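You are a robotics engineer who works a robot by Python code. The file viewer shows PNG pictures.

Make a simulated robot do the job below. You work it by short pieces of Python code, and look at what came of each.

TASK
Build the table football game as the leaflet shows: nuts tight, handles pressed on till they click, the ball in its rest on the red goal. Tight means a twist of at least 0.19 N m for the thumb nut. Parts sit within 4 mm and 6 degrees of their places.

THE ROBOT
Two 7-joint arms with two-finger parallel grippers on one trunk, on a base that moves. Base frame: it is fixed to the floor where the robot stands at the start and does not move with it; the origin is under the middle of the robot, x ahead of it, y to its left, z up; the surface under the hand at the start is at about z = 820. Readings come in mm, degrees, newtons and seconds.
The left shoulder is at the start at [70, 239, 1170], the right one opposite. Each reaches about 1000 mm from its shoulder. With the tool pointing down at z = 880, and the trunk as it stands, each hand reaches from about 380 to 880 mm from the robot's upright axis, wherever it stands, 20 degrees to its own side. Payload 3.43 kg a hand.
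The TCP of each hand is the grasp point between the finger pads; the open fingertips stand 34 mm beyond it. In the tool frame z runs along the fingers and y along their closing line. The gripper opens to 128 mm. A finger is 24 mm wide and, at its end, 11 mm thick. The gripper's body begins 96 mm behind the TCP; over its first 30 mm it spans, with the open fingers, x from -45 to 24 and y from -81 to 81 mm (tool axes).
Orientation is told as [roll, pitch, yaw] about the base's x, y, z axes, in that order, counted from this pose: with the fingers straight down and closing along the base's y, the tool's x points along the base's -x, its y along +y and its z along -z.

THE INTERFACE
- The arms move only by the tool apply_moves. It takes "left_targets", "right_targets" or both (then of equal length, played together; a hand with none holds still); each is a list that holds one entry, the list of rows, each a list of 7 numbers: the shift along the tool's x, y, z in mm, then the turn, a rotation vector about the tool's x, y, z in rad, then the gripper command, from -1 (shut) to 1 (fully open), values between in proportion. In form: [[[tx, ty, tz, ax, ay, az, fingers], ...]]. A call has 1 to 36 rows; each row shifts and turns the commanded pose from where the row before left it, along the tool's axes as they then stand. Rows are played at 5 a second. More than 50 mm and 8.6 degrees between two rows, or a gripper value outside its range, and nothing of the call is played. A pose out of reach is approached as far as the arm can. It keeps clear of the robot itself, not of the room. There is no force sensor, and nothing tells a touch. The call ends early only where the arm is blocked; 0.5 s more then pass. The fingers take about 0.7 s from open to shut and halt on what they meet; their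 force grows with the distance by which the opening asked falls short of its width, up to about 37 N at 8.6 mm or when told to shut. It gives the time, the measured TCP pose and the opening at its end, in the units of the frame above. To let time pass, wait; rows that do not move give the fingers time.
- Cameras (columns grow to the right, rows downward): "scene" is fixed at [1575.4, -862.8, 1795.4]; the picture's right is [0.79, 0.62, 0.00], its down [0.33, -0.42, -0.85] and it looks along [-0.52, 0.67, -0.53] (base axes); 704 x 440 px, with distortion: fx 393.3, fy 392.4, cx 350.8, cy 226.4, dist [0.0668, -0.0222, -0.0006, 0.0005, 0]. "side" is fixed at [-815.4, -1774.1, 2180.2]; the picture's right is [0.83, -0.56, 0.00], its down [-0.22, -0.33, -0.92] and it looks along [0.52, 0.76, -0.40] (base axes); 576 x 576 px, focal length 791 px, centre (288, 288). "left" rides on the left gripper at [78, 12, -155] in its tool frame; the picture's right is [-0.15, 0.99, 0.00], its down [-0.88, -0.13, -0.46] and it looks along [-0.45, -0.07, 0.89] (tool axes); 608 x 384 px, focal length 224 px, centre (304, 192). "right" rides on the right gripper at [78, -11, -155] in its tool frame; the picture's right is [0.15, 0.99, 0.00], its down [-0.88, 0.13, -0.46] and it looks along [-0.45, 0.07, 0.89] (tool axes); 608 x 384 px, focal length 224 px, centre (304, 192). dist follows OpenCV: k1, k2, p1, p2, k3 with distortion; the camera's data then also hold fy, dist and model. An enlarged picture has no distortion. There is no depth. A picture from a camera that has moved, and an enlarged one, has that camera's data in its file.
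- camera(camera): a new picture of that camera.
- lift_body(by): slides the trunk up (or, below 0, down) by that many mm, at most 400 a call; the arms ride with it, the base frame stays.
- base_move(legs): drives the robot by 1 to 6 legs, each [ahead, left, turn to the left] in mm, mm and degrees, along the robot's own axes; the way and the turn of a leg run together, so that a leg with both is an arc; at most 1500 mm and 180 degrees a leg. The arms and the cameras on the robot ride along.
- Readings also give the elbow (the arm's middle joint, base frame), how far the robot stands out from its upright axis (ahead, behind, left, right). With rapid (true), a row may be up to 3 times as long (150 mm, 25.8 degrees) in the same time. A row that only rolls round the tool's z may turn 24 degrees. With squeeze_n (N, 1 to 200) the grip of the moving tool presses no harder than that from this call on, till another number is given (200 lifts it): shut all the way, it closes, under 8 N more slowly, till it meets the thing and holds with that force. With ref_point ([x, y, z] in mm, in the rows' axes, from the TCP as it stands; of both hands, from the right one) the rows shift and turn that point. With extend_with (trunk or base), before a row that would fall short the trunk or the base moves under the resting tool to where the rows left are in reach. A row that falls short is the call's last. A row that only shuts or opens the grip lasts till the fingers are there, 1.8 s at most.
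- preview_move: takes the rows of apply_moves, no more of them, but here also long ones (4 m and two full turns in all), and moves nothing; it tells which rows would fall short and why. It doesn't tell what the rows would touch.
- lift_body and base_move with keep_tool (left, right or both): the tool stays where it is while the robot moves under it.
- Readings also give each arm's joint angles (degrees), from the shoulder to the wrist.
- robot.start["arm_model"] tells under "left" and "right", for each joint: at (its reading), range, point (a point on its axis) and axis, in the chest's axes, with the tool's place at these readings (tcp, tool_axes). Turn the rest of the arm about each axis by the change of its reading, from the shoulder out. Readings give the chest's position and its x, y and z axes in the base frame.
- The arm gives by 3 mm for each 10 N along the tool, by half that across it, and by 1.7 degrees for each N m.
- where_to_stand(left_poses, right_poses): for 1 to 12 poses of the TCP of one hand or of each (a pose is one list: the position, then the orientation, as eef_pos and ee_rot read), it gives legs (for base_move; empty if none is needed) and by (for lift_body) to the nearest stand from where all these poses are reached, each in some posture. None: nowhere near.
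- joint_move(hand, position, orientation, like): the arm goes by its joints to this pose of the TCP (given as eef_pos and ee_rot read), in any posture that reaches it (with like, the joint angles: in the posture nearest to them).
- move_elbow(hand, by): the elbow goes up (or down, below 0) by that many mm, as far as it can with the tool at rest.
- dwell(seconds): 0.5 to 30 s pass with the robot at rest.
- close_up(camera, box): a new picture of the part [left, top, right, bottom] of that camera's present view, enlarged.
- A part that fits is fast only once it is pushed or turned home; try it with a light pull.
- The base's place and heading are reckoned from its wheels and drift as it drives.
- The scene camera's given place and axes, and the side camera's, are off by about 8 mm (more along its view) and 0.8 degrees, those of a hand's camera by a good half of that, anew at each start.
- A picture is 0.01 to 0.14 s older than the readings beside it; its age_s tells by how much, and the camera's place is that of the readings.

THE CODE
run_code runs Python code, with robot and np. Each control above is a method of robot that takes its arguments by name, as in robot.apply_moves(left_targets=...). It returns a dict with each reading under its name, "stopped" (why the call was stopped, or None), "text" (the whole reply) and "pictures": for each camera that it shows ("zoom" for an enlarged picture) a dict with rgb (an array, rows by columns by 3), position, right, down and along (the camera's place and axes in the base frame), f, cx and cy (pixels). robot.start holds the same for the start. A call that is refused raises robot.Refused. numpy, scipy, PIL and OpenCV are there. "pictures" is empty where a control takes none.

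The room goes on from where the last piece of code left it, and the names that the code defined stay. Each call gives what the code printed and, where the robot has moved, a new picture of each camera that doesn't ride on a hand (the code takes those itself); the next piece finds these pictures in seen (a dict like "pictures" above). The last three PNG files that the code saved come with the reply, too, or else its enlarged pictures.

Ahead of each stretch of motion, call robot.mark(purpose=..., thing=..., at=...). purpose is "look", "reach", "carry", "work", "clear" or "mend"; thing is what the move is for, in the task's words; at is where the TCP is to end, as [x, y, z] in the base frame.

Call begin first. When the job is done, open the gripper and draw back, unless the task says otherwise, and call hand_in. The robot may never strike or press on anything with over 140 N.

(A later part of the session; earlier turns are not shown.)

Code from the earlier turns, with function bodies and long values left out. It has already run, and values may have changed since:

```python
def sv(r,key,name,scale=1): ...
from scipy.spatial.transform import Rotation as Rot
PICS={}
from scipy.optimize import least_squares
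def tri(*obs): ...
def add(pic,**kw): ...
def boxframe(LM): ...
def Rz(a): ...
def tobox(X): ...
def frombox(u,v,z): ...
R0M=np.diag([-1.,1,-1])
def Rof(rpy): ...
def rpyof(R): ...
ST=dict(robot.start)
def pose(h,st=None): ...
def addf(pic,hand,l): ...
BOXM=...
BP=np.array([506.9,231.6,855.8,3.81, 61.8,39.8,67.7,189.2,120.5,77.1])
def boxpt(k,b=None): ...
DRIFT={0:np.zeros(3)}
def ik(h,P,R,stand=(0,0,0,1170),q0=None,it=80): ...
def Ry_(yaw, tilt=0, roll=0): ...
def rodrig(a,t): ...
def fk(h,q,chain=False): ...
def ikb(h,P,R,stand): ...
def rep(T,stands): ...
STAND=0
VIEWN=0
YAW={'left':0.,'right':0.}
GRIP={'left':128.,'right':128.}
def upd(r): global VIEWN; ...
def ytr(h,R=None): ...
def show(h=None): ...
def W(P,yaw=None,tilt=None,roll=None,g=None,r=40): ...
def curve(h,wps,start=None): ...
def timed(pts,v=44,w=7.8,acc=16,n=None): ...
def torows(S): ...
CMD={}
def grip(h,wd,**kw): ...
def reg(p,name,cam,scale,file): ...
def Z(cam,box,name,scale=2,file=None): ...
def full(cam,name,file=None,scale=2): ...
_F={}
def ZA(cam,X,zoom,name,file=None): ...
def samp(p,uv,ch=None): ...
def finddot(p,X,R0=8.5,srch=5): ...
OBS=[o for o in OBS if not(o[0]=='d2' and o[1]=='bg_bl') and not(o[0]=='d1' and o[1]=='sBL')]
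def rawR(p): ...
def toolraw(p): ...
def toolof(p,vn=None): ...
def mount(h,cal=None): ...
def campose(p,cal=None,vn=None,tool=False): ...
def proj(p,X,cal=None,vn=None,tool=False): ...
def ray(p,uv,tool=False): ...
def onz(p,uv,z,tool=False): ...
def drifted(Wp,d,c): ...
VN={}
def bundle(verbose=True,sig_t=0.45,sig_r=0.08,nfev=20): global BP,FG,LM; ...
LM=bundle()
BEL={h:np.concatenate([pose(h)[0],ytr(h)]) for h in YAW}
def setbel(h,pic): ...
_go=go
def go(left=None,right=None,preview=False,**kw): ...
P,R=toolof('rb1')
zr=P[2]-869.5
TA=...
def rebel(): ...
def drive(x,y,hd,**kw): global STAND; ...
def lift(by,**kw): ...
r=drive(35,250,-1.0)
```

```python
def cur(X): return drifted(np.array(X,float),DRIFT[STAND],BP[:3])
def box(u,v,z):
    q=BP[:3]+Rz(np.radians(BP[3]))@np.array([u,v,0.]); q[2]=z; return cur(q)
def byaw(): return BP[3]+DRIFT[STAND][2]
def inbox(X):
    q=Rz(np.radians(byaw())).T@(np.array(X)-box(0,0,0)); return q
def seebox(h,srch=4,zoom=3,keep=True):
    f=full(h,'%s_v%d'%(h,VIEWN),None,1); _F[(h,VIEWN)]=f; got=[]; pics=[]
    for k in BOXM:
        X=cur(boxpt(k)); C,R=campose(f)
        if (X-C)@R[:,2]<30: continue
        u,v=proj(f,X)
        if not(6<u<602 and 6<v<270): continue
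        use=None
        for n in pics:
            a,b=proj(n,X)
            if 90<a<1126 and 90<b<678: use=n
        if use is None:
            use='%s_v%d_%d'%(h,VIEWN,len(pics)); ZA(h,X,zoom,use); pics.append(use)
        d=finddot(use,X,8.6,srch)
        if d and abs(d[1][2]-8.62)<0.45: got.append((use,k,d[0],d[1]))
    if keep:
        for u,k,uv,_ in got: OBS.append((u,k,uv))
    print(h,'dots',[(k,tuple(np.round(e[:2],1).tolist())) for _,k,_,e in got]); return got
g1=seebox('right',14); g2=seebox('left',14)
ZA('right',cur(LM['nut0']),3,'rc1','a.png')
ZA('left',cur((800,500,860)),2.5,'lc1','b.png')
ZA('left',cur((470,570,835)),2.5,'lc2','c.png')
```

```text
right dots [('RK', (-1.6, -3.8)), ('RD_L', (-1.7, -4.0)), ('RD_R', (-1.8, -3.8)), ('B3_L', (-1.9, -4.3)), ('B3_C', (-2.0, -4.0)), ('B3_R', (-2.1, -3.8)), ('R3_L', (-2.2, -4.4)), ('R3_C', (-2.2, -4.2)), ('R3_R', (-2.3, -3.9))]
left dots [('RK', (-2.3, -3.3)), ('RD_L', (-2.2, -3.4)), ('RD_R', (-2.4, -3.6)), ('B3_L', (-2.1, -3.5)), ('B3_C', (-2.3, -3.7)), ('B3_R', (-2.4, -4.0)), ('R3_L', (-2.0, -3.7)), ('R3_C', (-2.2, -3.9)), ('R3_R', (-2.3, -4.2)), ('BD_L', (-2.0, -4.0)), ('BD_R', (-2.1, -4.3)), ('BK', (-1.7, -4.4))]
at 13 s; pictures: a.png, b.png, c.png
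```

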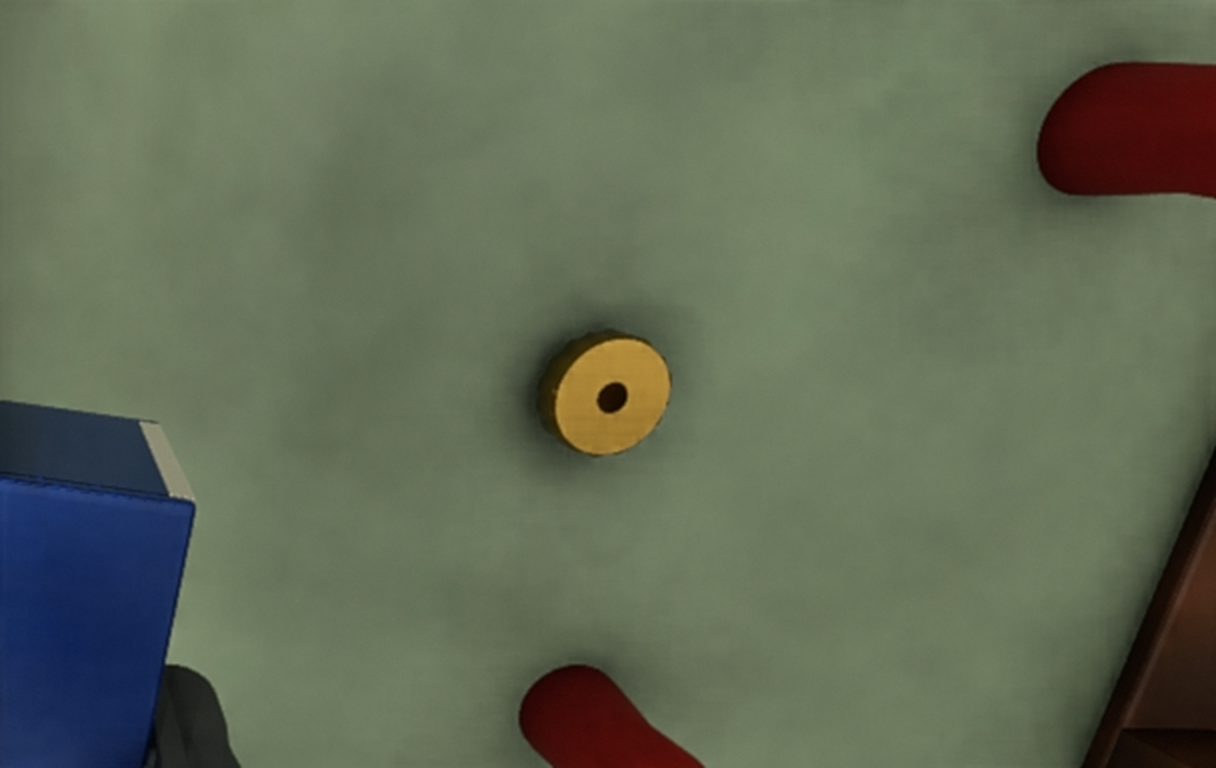

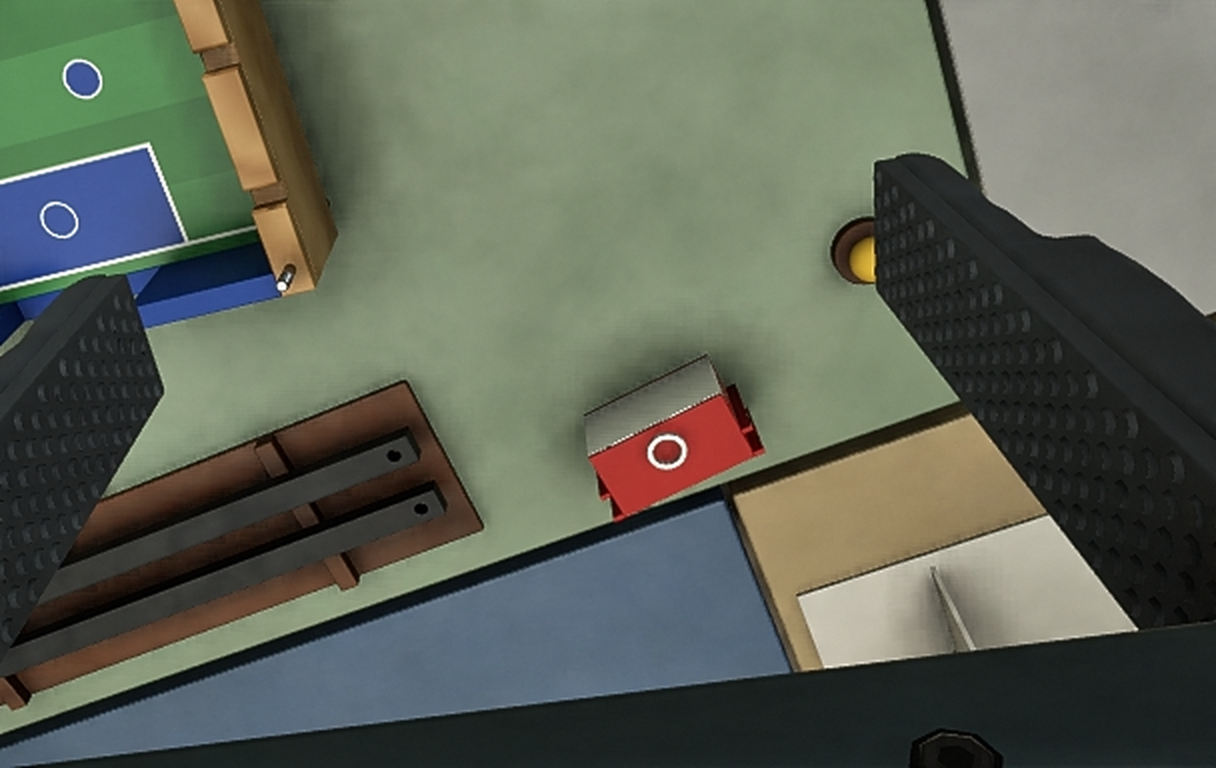

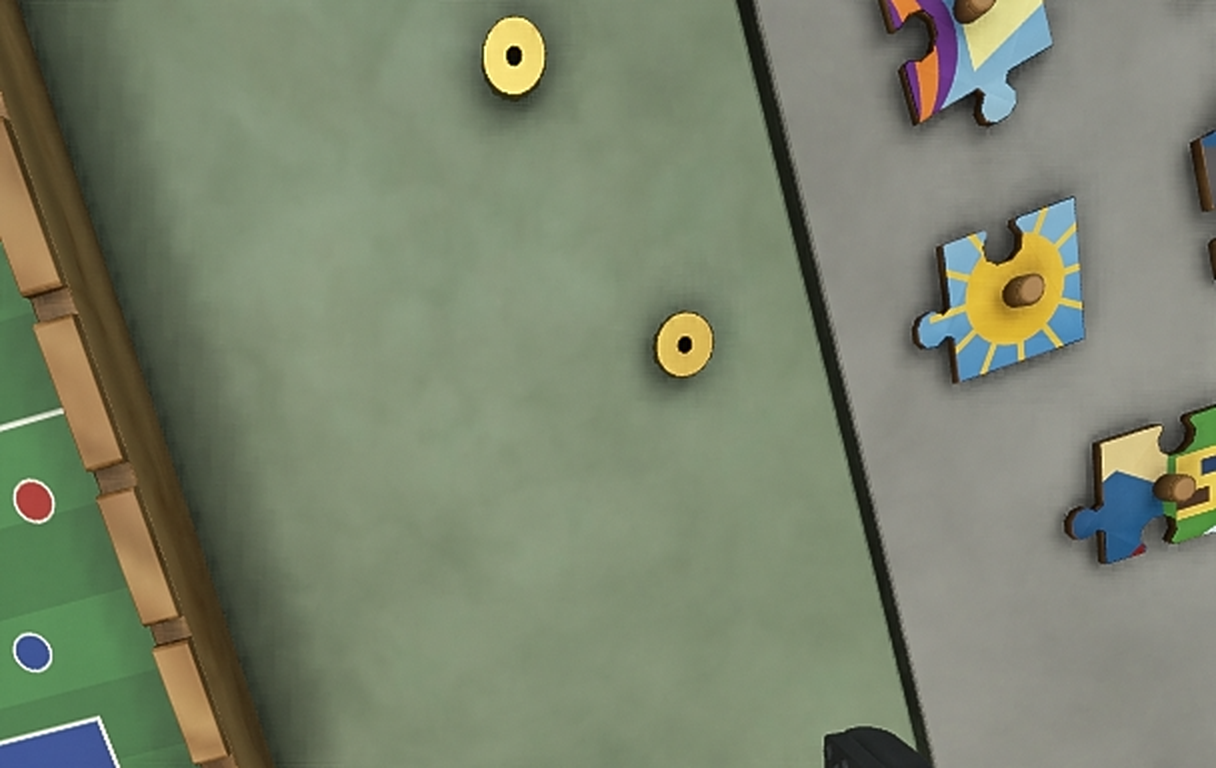

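```python
add('rc1',nut0=(612,397)); add('lc1',ring=(667,452),h1a=(394,456),sBL=(283,286),rg_br=(725,393),rg_bl=(589,455)); add('lc2',nut2=(514,56),nut3=(685,345))
LM=bundle()
def tb0(X): 
    q=Rz(np.radians(BP[3])).T@(np.array(X)-BP[:3]); q[2]=X[2]; return q
for n,o in dict(wi=[('l1',(752,558)),('s3',(889,279)),('d1',(909,404)),('r4',(822,688))],wo=[('l1',(760,597)),('s3',(921,291)),('d1',(934,396)),('r4',(814,702))],
  wo2=[('l1',(453,656)),('s3',(761,413))],ro=[('s2',(463,302)),('r3',(1185,150))],ri=[('s2',(488,312)),('r3',(1138,235))],
  sill=[('l1',(733,497)),('s3',(916,452)),('d1',(931,541))], cornRR=[('r3',(648,93)),('s2',(256,415))],cornRRb=[('r3',(292,183)),('s2',(282,626))]).items():
    X,e=tri(*o); print(n,tb0(X),e)
P,R=pose('right')
ZA('right',P+R@np.array([10,0,20]),3,'rc2','a.png')
Z('left',[0,55,110,135],'lc3',2,'b.png')
```

```text
left [2.15 2.52 8.13 0.17 0.24 0.44] sd [0.32 0.41 0.74 0.09 0.08 0.07]
right [ 6.13 -2.38  7.24  0.04 -0.22 -0.03] sd [0.26 0.36 0.71 0.07 0.06 0.06]
scene [  3.03  -1.14 -12.53   0.     0.6   -0.9 ] sd [1.97 1.2  1.68 0.04 0.07 0.04]
side [ 1.26 -0.47  5.87 -0.64 -0.03 -0.43] sd [3.15 2.48 3.54 0.05 0.07 0.09]
box [511.61 234.48 848.     3.69  62.01  39.98  67.98 189.88 121.04  77.94] sd [0.46 0.4  0.76 0.07] fg [11.69  0.97 33.84] rms 0.5963562189790675 fing [-0.29 -1.87  1.59 -2.22 -1.98  0.12 -1.64  1.51 -1.28 -0.18 -0.47 -1.8   0.4   0.14  1.64  1.31 -0.33 -2.3  -0.58 -0.1  -0.23  1.54 -0.87  0.35
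  0.6   0.87  0.52  0.2 ]
drift {0: array([0., 0., 0.]), 1: array([-2.11, -3.31, -0.05])}
{('left', 0): array([ 0.34, -0.09, -0.32, -0.03, -0.  ,  0.01]), ('left', 5): array([ 0.07, -0.04, -0.09,  0.04,  0.01,  0.02]), ('right', 0): array([-0.25,  0.36,  0.38, -0.03, -0.04,  0.01]), ('right', 1): array([-0.36, -0.33, -0.48,  0.  , -0.  ,  0.06]), ('right', 5): array([-0.07,  0.04,  0.86,  0.  , -0.03,  0.  ])}
bad d1 rg_bl [-2.71  0.2 ]
bad lc1 rg_bl [0.24 2.67]
wi [190.57  40.51 904.8 ] [0.6, 0.6, 0.53, 1.13]
wo [201.65  41.   904.6 ] [0.3, 0.49, 0.36, 0.14]
wo2 [201.88 -40.24 904.93] [0.02, 0.02]
ro [-201.76  -38.81  903.61] [0.38, 0.38]
ri [-190.38  -39.24  904.02] [0.26, 0.26]
sill [201.79  40.54 848.42] [0.49, 0.11, 0.52]
cornRR [-201.72 -128.56  904.44] [0.1, 0.1]
cornRRb [-200.97 -129.08  828.61] [0.09, 0.09]
at 13 s; pictures: a.png, b.png
```

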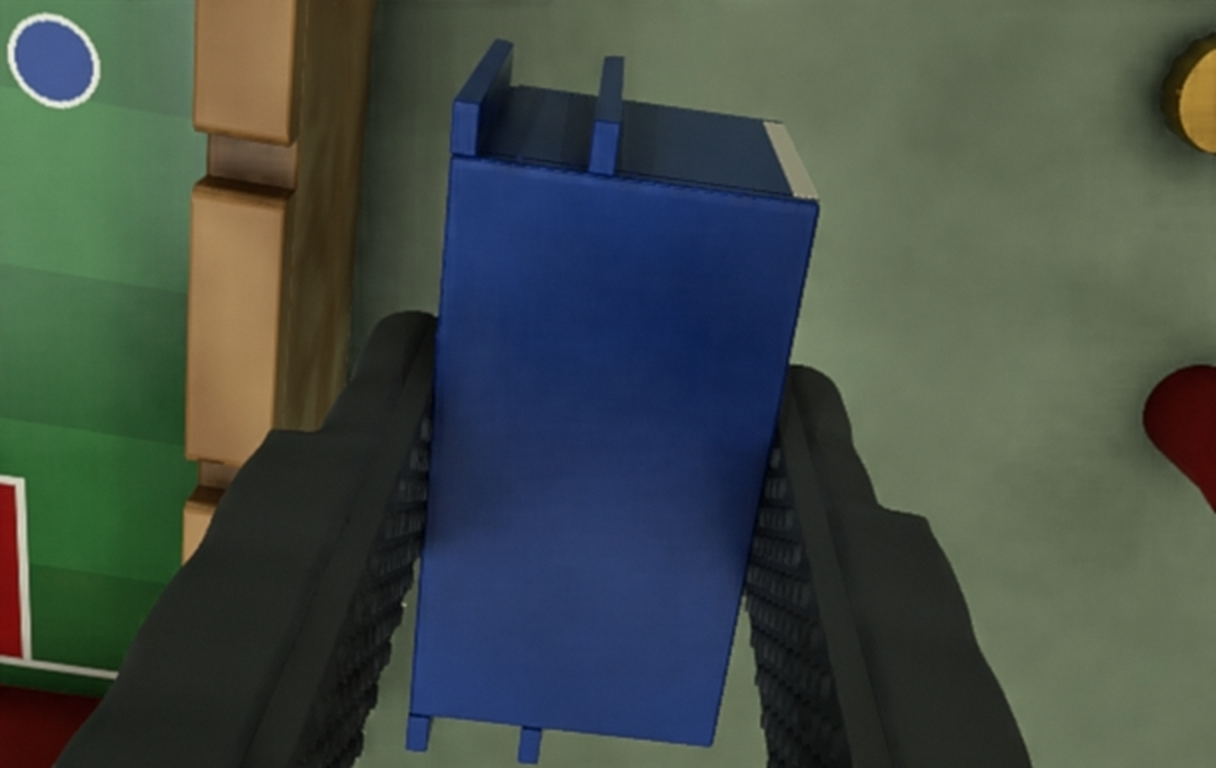

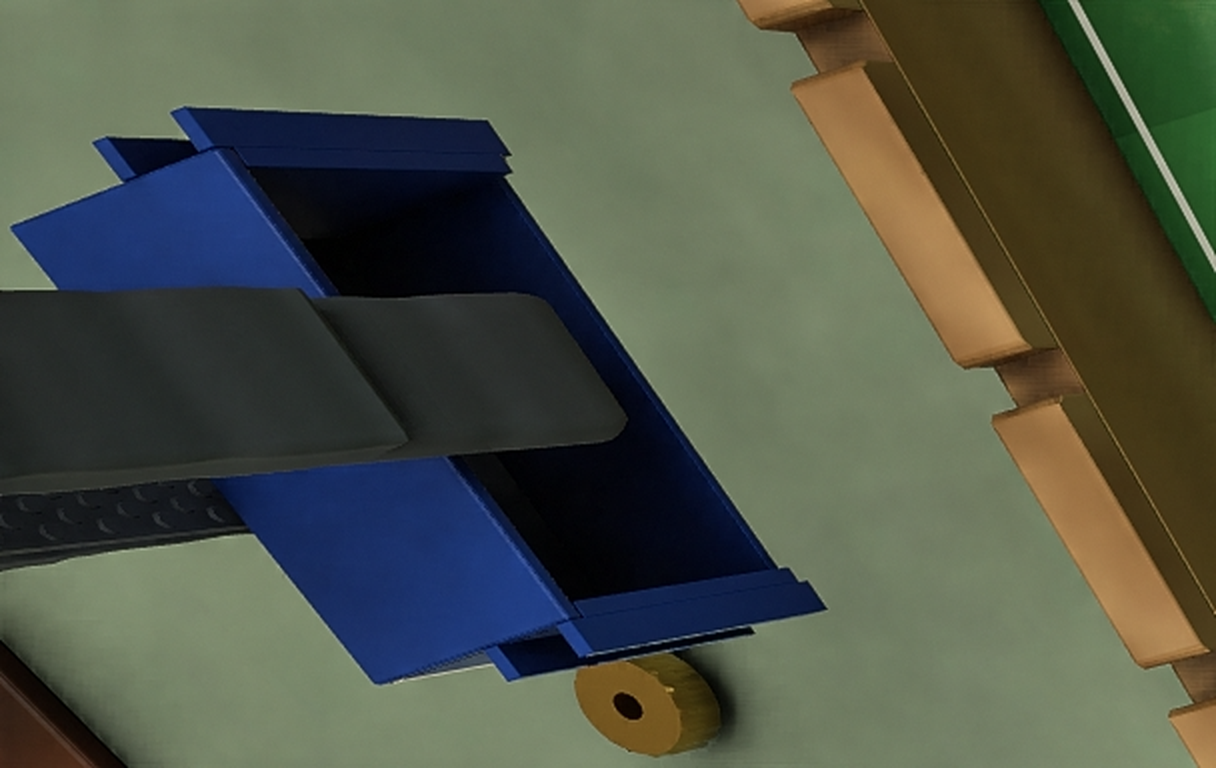

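```python
def fitpose(items,x0,prior,tool=True):
    # items: (pic, model point, uv); pose of the model in tool (or base) frame
    def res(x):
        R=Rot.from_rotvec(np.radians(x[3:6])).as_matrix()
        return np.concatenate([proj(p,x[:3]+R@np.array(m,float),tool=tool)-uv for p,m,uv in items]+[(x-x0)/prior])
    s=least_squares(res,np.array(x0,float),loss='soft_l1',f_scale=1.5); return s.x,s.fun[:2*len(items)].reshape(-1,2),np.sqrt(np.diag(np.linalg.inv(s.jac.T@s.jac)))
GA,GF,GD,GH=39.3,45.35,42.8,49.0
def goalpts(sg):  # origin: roof top, middle of groove; sg=+1: back toward tool +y
    b=lambda t:sg*(t-9.4)
    return [(GA,b(0),0),(GA,b(GD),0),(-GA,b(GD),0),(-GA,b(0),0),(GF,b(0),0),(GF,b(2.9),0),(GF,b(15.9),0),(GF,b(18.8),0),(-GF,b(0),0),(-GF,b(2.9),0),(-GF,b(15.9),0),(-GF,b(18.8),0),(GF,b(0),GH),(GF,b(2.9),GH),(GF,b(15.9),GH),(GF,b(18.8),GH)]
uv=[(452,155),(819,203),(712,746),(411,712),(453,100),(479,104),(595,120),(620,123),(405,749),(425,751),(518,761),(537,763),(496,39),(513,41),(605,56),(624,58)]
GX,e,sd=fitpose([('rc2',m,np.array(u)) for m,u in zip(goalpts(1),uv)],np.array([2,-12,7.7,0,0,0.]),np.array([5,5,1,1,.5,2]))
print(GX,sd,e.round(1).tolist())
def toolfor(Pobj,Robj,x):
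    Rt=Robj@Rot.from_rotvec(np.radians(x[3:6])).as_matrix().T; return Pobj-Rt@x[:3],Rt
setbel('right',g1[0][0]); setbel('left',g2[0][0])
Pt,Rt=toolfor(box(196,0,904+49+9),Ry_(byaw()-90),GX); a=Rot.from_matrix(Rt@R0M).as_euler('ZYX',degrees=True)*[1,-1,1]; print(Pt,a)
d=LM['rg_br']-LM['rg_bl']; ya=np.degrees(np.arctan2(d[1],d[0])); RG=cur((LM['rg_br']+LM['rg_bl'])/2+Rz(np.radians(ya-90))@[21.4,0,0]); print(RG,ya)
wr=[W(Pt+[0,0,22],*a,r=25),W(Pt,*a)]
wl=[W([RG[0],RG[1],950],ya,0,0,g=66)]
go(left=wl,right=wr,preview=True)
```

```text
[  1.88 -12.41   7.75   0.22  -0.24  -0.52] [0.06 0.05 0.17 0.13 0.1  0.07] [[-1.6, -1.1], [-1.2, 1.5], [-2.2, 1.4], [-1.6, 2.0], [1.3, 0.0], [1.1, -0.4], [-0.3, -0.3], [0.1, 0.2], [1.8, -0.5], [2.2, -0.2], [-0.1, -0.3], [1.0, -0.1], [-0.7, 0.0], [2.2, 0.9], [-0.9, -1.4], [-0.1, -0.6]]
[717.58 242.39 969.79] [-86.87  -0.24   0.22]
[844.56 528.15 869.09] 109.09396854930918
17 rows: every row is in reach
at 13 s; pictures: scene, side
```

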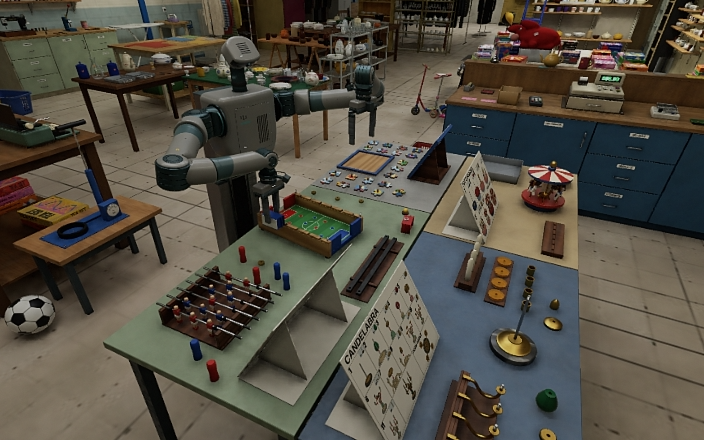

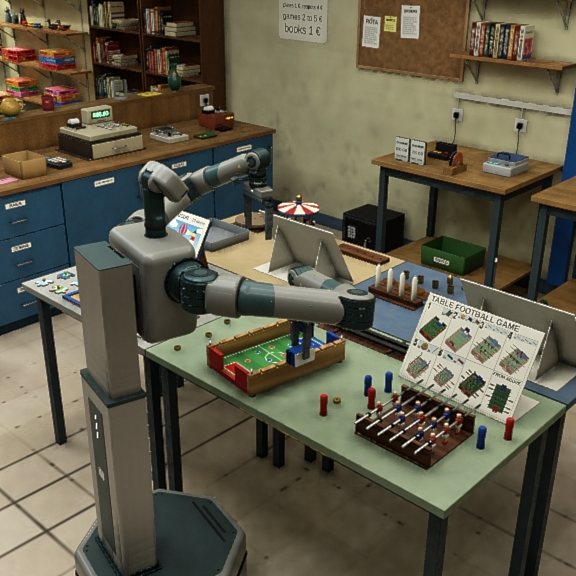

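```python
robot.mark(purpose='carry',thing='blue goal',at=[717,242,905])
r=go(left=wl,right=wr)
g1=seebox('right')
ZA('right',box(196,30,915),3,'rd1','a.png')
ZA('left',RG,2.5,'ld1','b.png')
Z('scene',[325,205,375,250],'sd1',2,'c.png')
```

```text
left n 17 err [-0.06 -0.85 -0.5 ] [ 0.01  0.1  -0.1 ]
left [844.5 527.3 949.5] [109.1   0.1  -0.1] w 65.6 q [82.7, 25.7, -90.5, 48.3, -92.8, 82.8, -46.6]
t 18.1 stopped None base [43.4, 252.3, -2.2] chest z 1284.1
right n 17 err [-0.18 -1.09 -1.99] [-0.33 -0.26  0.08]
right [717.4 241.3 967.8] [-87.2  -0.5   0.3] w 42.4 q [86.1, 10.0, -96.0, 74.5, -92.1, 81.8, -29.6]
t 18.1 stopped None base [43.4, 252.3, -2.2] chest z 1284.1
right dots [('RD_L', (1.6, 0.3)), ('RD_R', (1.3, 0.5)), ('B3_L', (1.4, 0.1)), ('B3_C', (1.2, 0.3)), ('B3_R', (1.0, 0.5)), ('R3_L', (1.2, 0.0)), ('R3_C', (1.0, 0.2)), ('R3_R', (0.8, 0.4)), ('BD_L', (0.9, 0.0)), ('BD_R', (0.7, 0.2)), ('BK', (0.8, 0.1))]
at 18 s; pictures: scene, side, a.png, b.png, c.png
```

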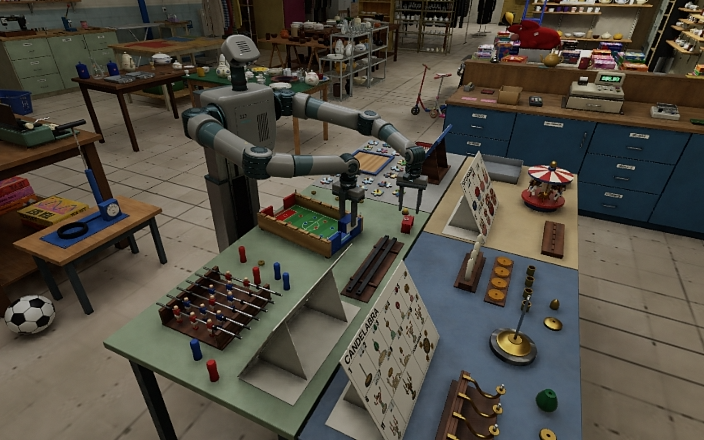

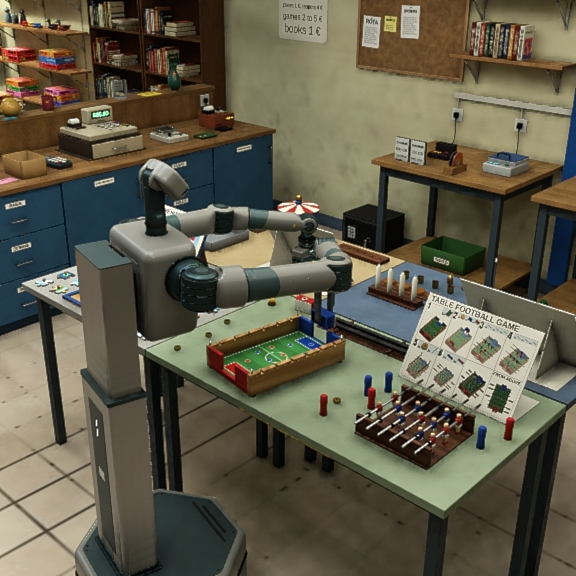

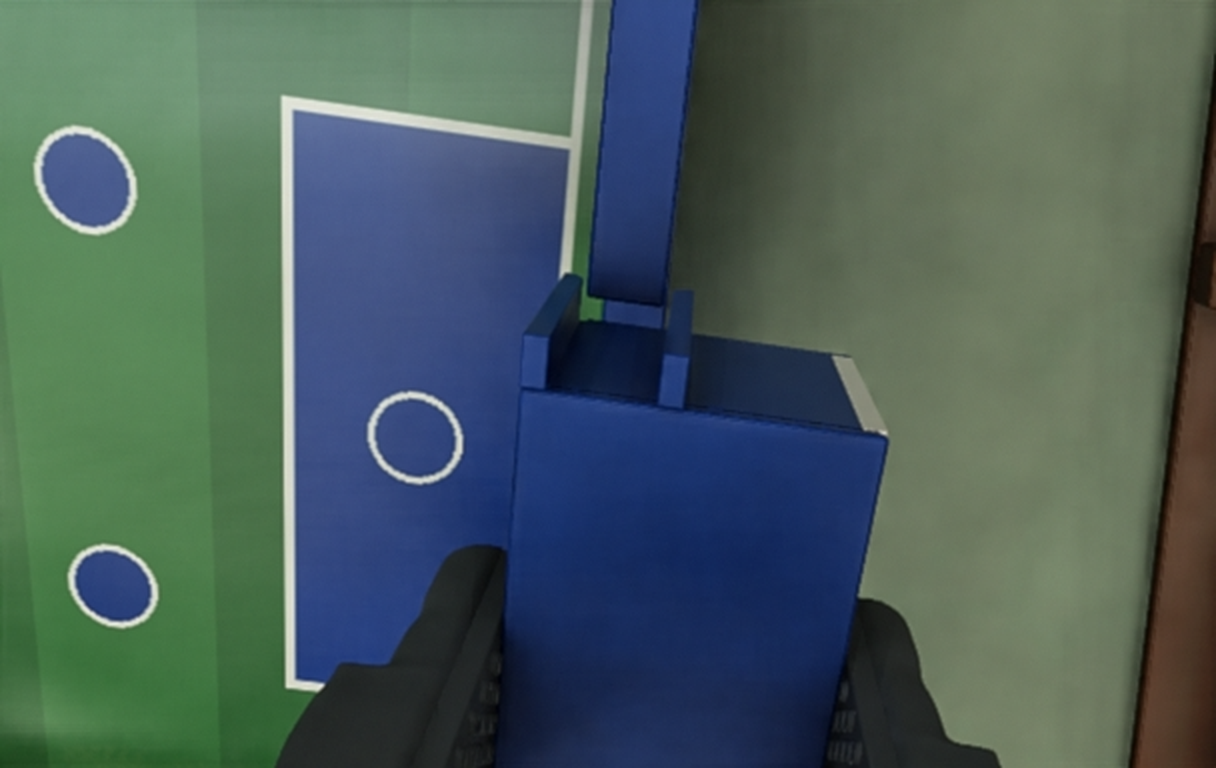

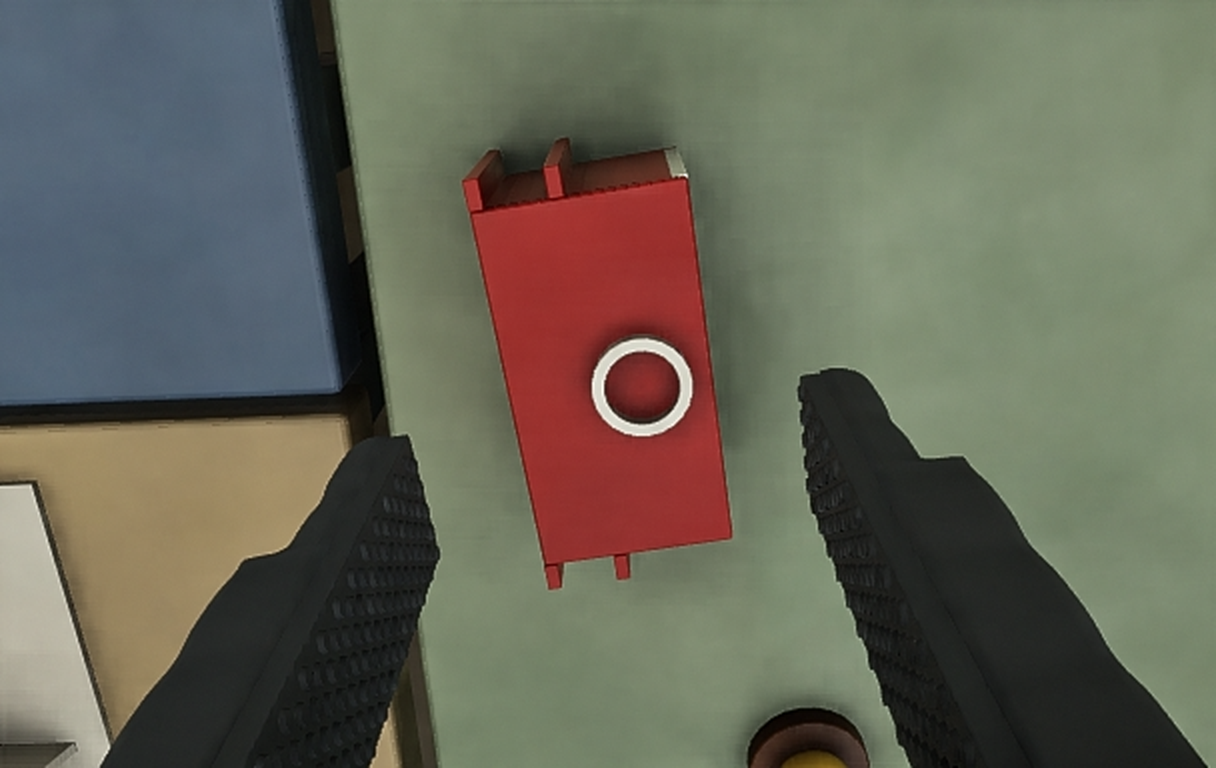

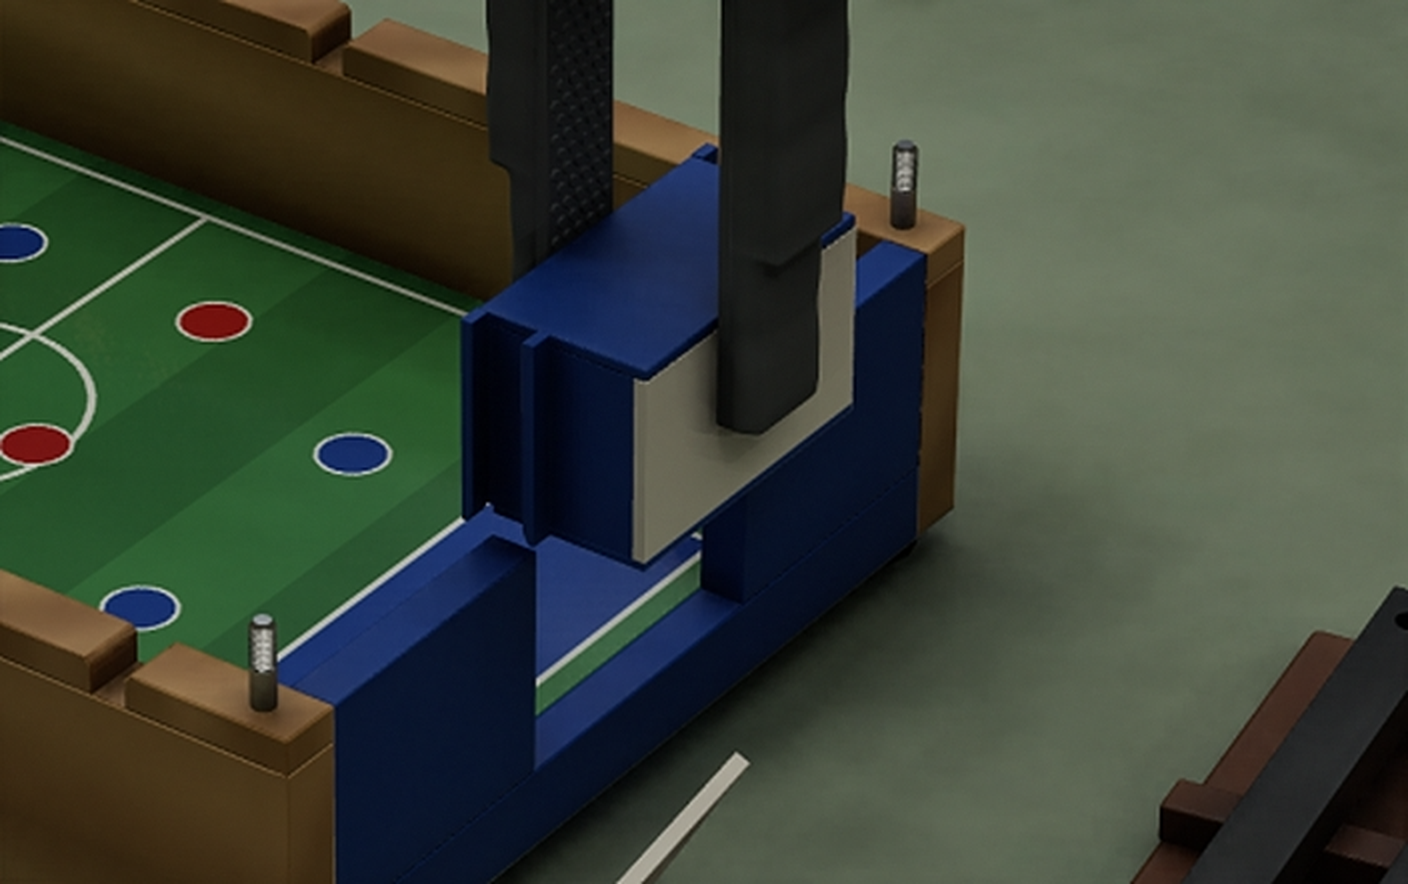

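```python
add('ld1',ring=(642,386),rg_bl=(688,178),rg_br=(732,538))
addf('ld1','left',[(1,-1,(409,435)),(1,1,(800,376))])
OBS=[o for o in OBS if not(o[0]=='lc1' and o[1]=='rg_bl')]
LM=bundle()
def objinbox(pic,x):
    P,R=toolof(pic); Po=P+R@x[:3]; Ro=R@Rot.from_rotvec(np.radians(x[3:6])).as_matrix()
    return inbox(Po),Rot.from_matrix(Rz(-np.radians(byaw()))@Ro@R0M).as_euler('ZYX',degrees=True)*[1,-1,1]
GX,e,sd=fitpose([('rc2',m,np.array(u)) for m,u in zip(goalpts(1),uv)],np.array([2,-12,7.7,0,0,0.]),np.array([5,5,1,1,.5,2]))
print(GX,objinbox('rd1',GX))
print('wall',inbox(onz('rd1',(588,296),904)),inbox(onz('rd1',(665,305),904)))
print('flange check',[proj('rd1',GX[:3]+Rot.from_rotvec(np.radians(GX[3:])).as_matrix()@np.array(m),tool=True) for m in goalpts(1)[12:]])
uvr=[(471,212),(688,178),(732,538),(544,565),(462,181),(477,179),(543,167),(558,165),(548,589),(561,587),(617,579),(629,577),(487,151),(500,149),(556,140),(569,138)]
x,e,sd=fitpose([('ld1',m,np.array(u)) for m,u in zip(goalpts(1),uvr)],np.array([0,-12,80,0,0,0.]),np.array([5,5,.5,.3,.3,2])); print(x,e.round(1).tolist())
P,R=toolof('ld1'); print(P,ytr('left',R))
```

```text
left [2.08 2.58 8.1  0.19 0.25 0.42] sd [0.29 0.39 0.69 0.08 0.07 0.06]
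right [ 6.1  -2.27  7.1   0.07 -0.21 -0.07] sd [0.23 0.34 0.65 0.06 0.06 0.06]
scene [  3.62  -1.32 -12.31   0.     0.57  -0.92] sd [1.87 1.19 1.42 0.03 0.06 0.04]
side [ 2.03 -0.51  5.72 -0.64 -0.05 -0.45] sd [3.02 2.48 3.34 0.05 0.06 0.09]
box [511.45 234.47 848.01   3.71  62.01  39.97  67.96 189.87 121.02  77.94] sd [0.43 0.37 0.72 0.06] fg [11.69  0.99 33.84] rms 0.5710980951855799 fing [ 0.16 -2.18  1.88 -2.59 -2.11  0.41 -1.82  1.71 -1.05 -0.24 -0.34 -1.82  0.75  0.47  1.92  1.63 -0.28 -2.28 -0.54 -0.07 -0.06  1.6  -0.71  0.42
  0.82  0.73  0.58  0.33 -0.54 -0.48  0.37  0.32]
drift {0: array([0., 0., 0.]), 1: array([-1.98, -3.33, -0.04])}
{('left', 0): array([ 0.3 , -0.05, -0.33, -0.03, -0.01,  0.  ]), ('left', 5): array([ 0.1 , -0.04, -0.24,  0.04,  0.02,  0.03]), ('left', 6): array([ 0.39, -0.05,  0.03,  0.  , -0.02,  0.01]), ('right', 0): array([-0.17,  0.39,  0.3 , -0.03, -0.06, -0.  ]), ('right', 1): array([-0.38, -0.39, -0.56, -0.01,  0.  ,  0.05]), ('right', 5): array([-0.06,  0.01,  0.72, -0.02, -0.02, -0.  ]), ('right', 6): array([-0.45,  0.08,  0.31,  0.04,  0.06,  0.05])}
bad d1 rg_bl [-4.02 -0.01]
[  1.91 -12.43   7.61   0.23  -0.21  -0.56] (array([196.56,  -1.35, 960.54]), array([-90.24,  -0.34,  -0.01]))
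wall [190.55  40.43 904.  ] [202.29  40.67 904.  ]
flange check [array([564.31, 273.21]), array([584.21, 276.05]), array([672.97, 288.76]), array([692.67, 291.58])]
[  0.44 -13.12  79.76   0.24   0.    -0.05] [[-1.4, 0.6], [-2.7, -0.4], [-1.7, 0.8], [-0.0, 0.4], [0.9, -0.3], [0.5, -0.7], [0.4, 0.5], [0.2, 0.1], [0.9, -0.4], [0.2, -0.2], [-0.0, -0.1], [0.4, 0.2], [1.5, -0.1], [0.7, -0.1], [-0.4, -0.2], [-1.1, -0.2]]
[843.52 528.13 950.44] [109.08   0.12  -0.06]
at 18 s; pictures: none, as the robot has not moved
```

```python
def locate(got,extra=(),sig_t=0.8,sig_r=0.08):
    p0=PICS[got[0][0]] if got else PICS[extra[0][0]]; view=p0['view']
    items=[(u,cur(boxpt(k)),uv) for u,k,uv,_ in got]+list(extra)
    def res(v): return np.concatenate([(proj(u,X,vn={view:v})-uv)/0.7 for u,X,uv in items]+[v[:3]/sig_t,v[3:]/sig_r])
    s=least_squares(res,np.zeros(6),loss='soft_l1',f_scale=2); VN[view]=s.x
    print('view fix',s.x,'rms px %.2f'%(s.fun[:-6].std()*0.7)); 
    h=p0['cam']; old=BEL[h].copy(); setbel(h,p0); print('bel change',BEL[h]-old); return s.x
def ang(R,ref):
    a=Rot.from_matrix(R@R0M).as_euler('ZYX',degrees=True)*[1,-1,1]; a[0]+=360*np.round((ref-a[0])/360); return a
setbel('right','rd1')
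Pt,Rt=toolfor(box(196.3,0.1,904.3+49+1.5),Ry_(byaw()-90),GX); a=ang(Rt,-86)
print(BEL['right'],Pt,a)
r=go(right=[W(Pt,*a)],v=15,acc=5)
g1=seebox('right',keep=False); locate(g1)
ZA('right',box(196,30,915),4,'re1','a.png'); print(objinbox('re1',GX))
Z('scene',[330,212,365,242],'se1',2,'b.png')
```

```text
[718.19 241.04 968.18 -87.12  -0.56   0.22] [717.84 242.57 962.46] [-86.88  -0.21   0.23]
right n 3 err [-0.64 -0.57  0.94] [0.18 0.11 0.37]
right [717.2 242.  963.4] [-86.7  -0.1   0.6] w 42.4 q [85.9, 9.8, -96.4, 74.6, -92.6, 81.7, -29.7]
t 19.1 stopped None base [43.4, 252.3, -2.2] chest z 1284.1
right dots [('RD_L', (2.3, 0.7)), ('RD_R', (2.2, 1.1)), ('B3_L', (1.9, 0.5)), ('B3_C', (1.9, 0.8)), ('B3_R', (1.8, 1.1)), ('R3_L', (1.6, 0.4)), ('R3_C', (1.5, 0.7)), ('R3_R', (1.4, 1.0)), ('BD_L', (1.2, 0.4)), ('BD_R', (1.1, 0.7)), ('BK', (1.1, 0.5))]
view fix [-0.65 -0.15  0.81 -0.01  0.09  0.05] rms px 0.15
bel change [-0.66 -0.72  1.39  0.25  0.09  0.21]
(array([195.61,  -0.64, 956.14]), array([-89.75,   0.09,   0.21]))
at 19 s; pictures: scene, side, a.png, b.png
```

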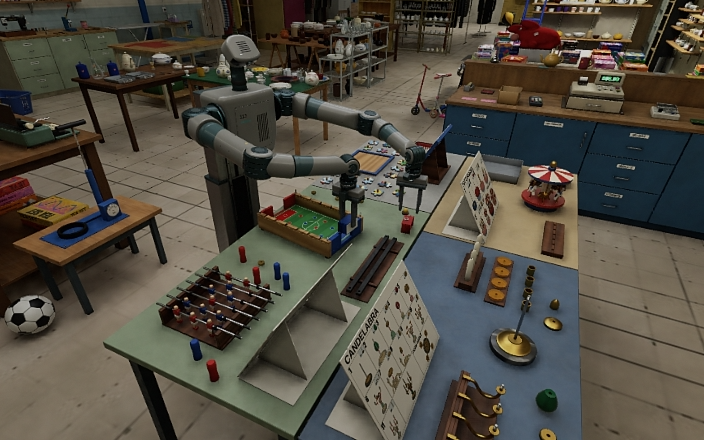

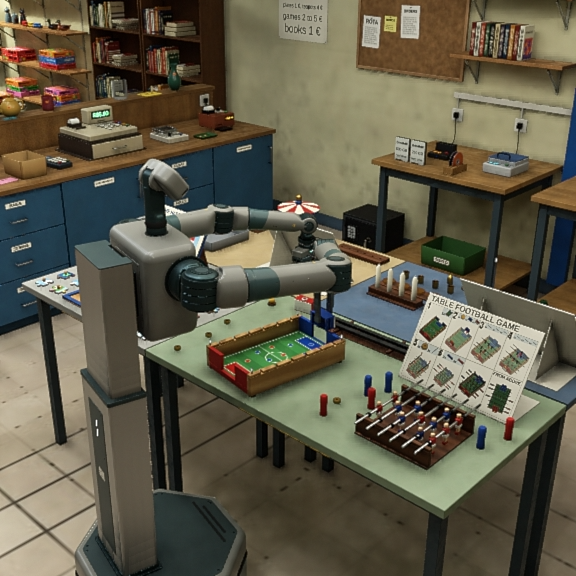

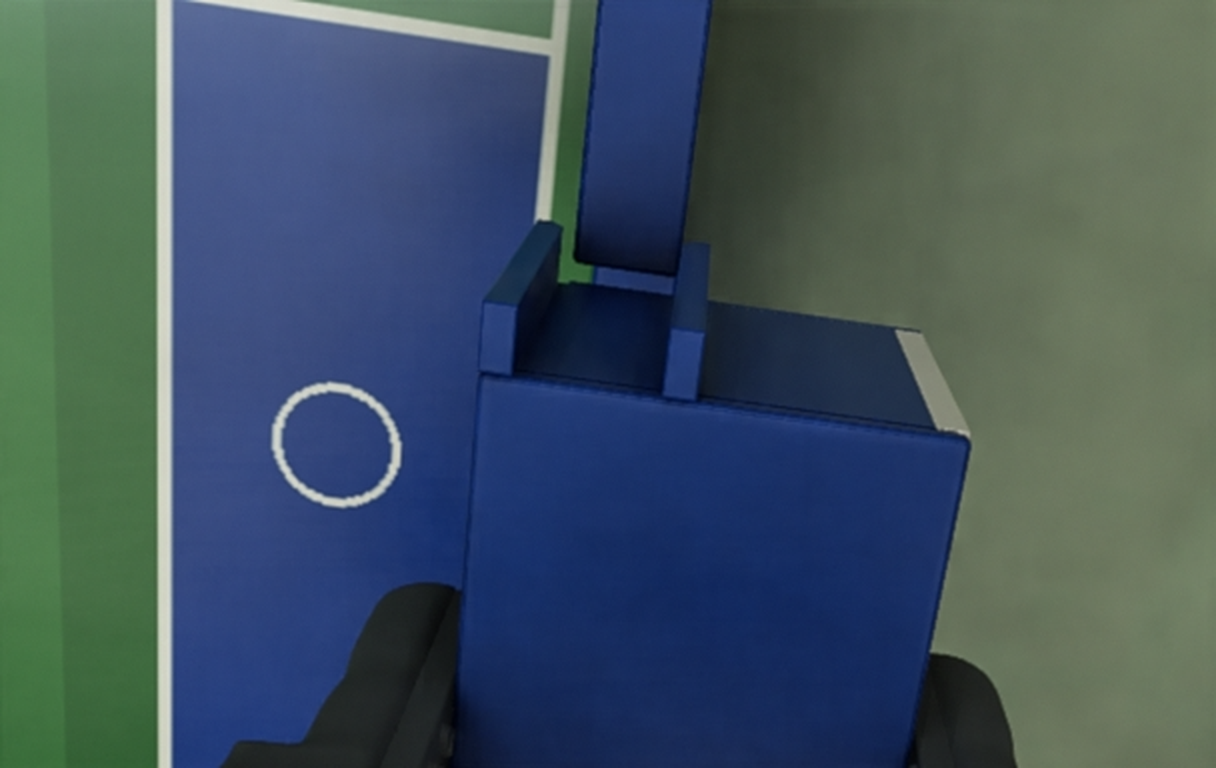

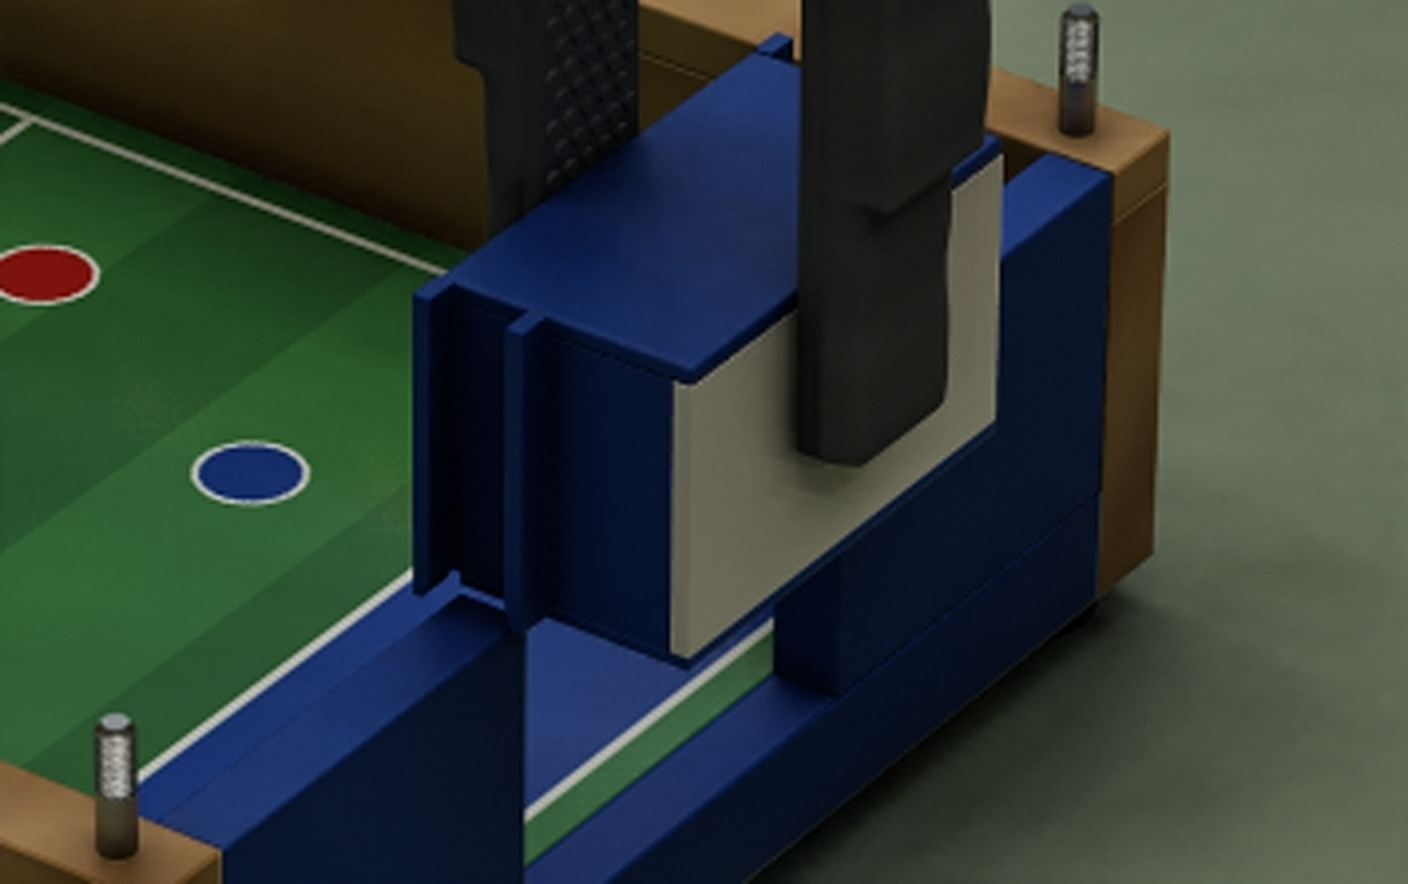

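```python
def goalat(zb,u=196.3,v=0.1,x=None,yw=-90):
    Pt,Rt=toolfor(box(u,v,zb+49),Ry_(byaw()+yw),GX if x is None else x); return Pt,ang(Rt,yw)
robot.mark(purpose='work',thing='blue goal',at=[718,243,905])
P1,a=goalat(905.5); P2,_=goalat(898)
r=go(right=[W(P1,*a,r=1),W(P2)],v=3,acc=3)
g1=seebox('right',keep=False); locate(g1); print(objinbox(g1[0][0],GX))
ZA('right',box(196,30,905),4,'re2','a.png')
```

```text
right n 5 err [0.06 1.73 0.14] [ 0.38  0.51 -0.13]
right [717.9 244.3 954.8] [-86.5   0.3   0.1] w 42.4 q [85.2, 9.0, -96.7, 73.1, -92.8, 81.6, -30.3]
t 20.5 stopped None base [43.4, 252.3, -2.2] chest z 1284.1
right dots [('RD_R', (1.1, 0.4)), ('B3_L', (0.9, 0.1)), ('B3_C', (0.9, 0.3)), ('B3_R', (0.9, 0.4)), ('R3_L', (0.7, 0.1)), ('R3_C', (0.7, 0.3)), ('R3_R', (0.7, 0.4)), ('BD_L', (0.5, 0.1)), ('BD_R', (0.5, 0.3)), ('BK', (0.5, 0.2))]
view fix [-0.24 -0.09  0.34 -0.    0.05 -0.01] rms px 0.16
bel change [-0.    1.19 -0.07  0.29  0.51 -0.28]
(array([196.33,   1.16, 946.97]), array([-89.7 ,   0.51,  -0.28]))
at 20 s; pictures: scene, side, a.png
```

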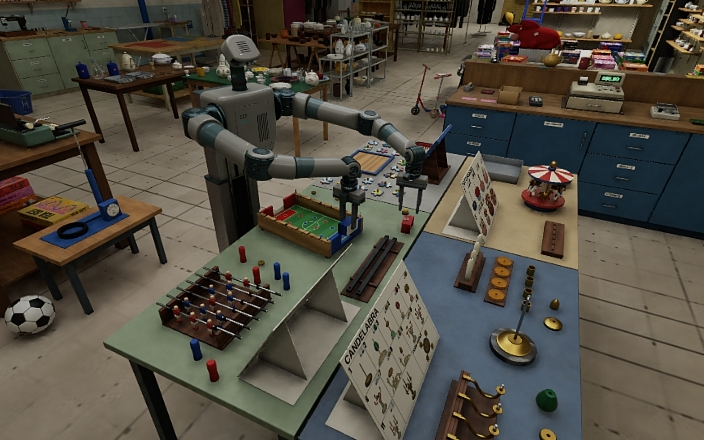

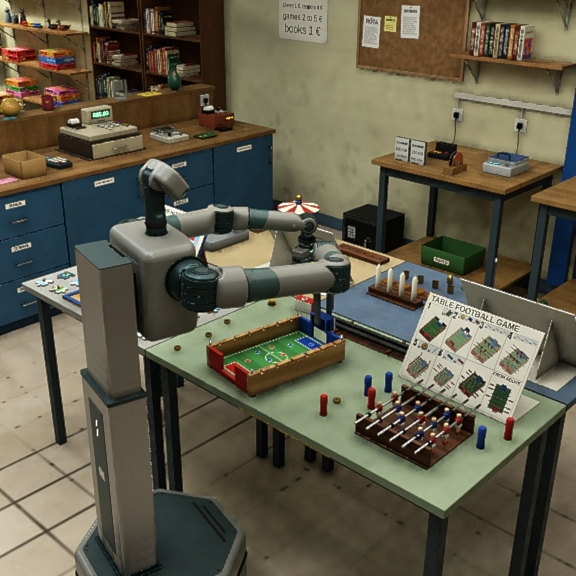

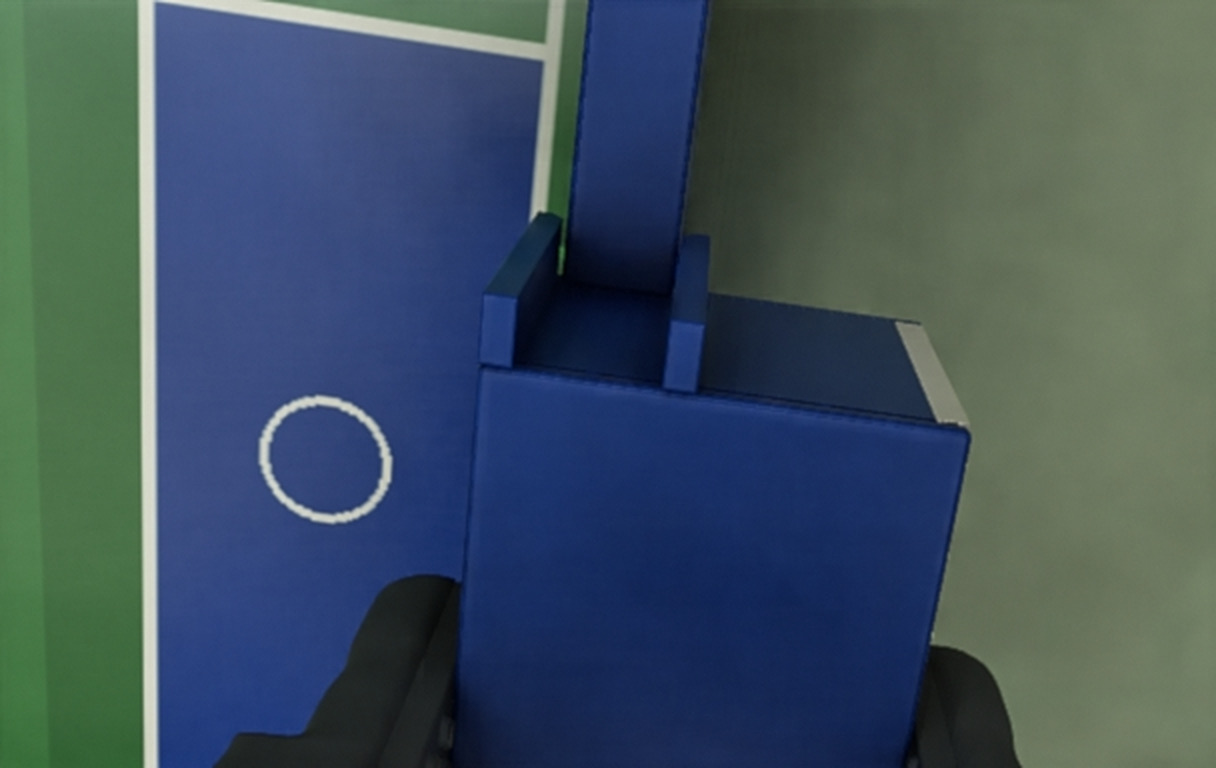

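```python
P2,a=goalat(846.0,v=0.3)
r=go(right=[W(P2,*a)],v=14,acc=6)
g1=seebox('right',keep=False); locate(g1,sig_t=1); print(objinbox(g1[0][0],GX))
ZA('right',box(196,30,890),3,'re3','a.png')
Z('scene',[325,212,370,250],'se2',2,'b.png')
```

```text
right n 7 err [-0.93 -0.27  3.34] [-0.02 -0.19 -0.03]
right [716.9 242.5 906. ] [-86.9  -0.4   0.2] w 42.4 q [81.3, 8.7, -98.2, 71.3, -95.5, 77.7, -30.9]
t 22.1 stopped None base [43.4, 252.4, -2.2] chest z 1283.6
right dots [('B3_C', (0.5, -0.1)), ('B3_R', (0.5, -0.1)), ('R3_L', (0.5, -0.2)), ('R3_C', (0.5, -0.2)), ('R3_R', (0.4, -0.1)), ('BD_L', (0.4, -0.2)), ('BD_R', (0.4, -0.2)), ('BK', (0.5, -0.2))]
view fix [-0.39  0.33  0.1  -0.01 -0.    0.03] rms px 0.19
bel change [-0.69  0.26  2.6   0.06 -0.18  0.02]
(array([195.63,   0.62, 897.6 ]), array([-89.94,  -0.18,   0.02]))
at 22 s; pictures: scene, side, a.png, b.png
```

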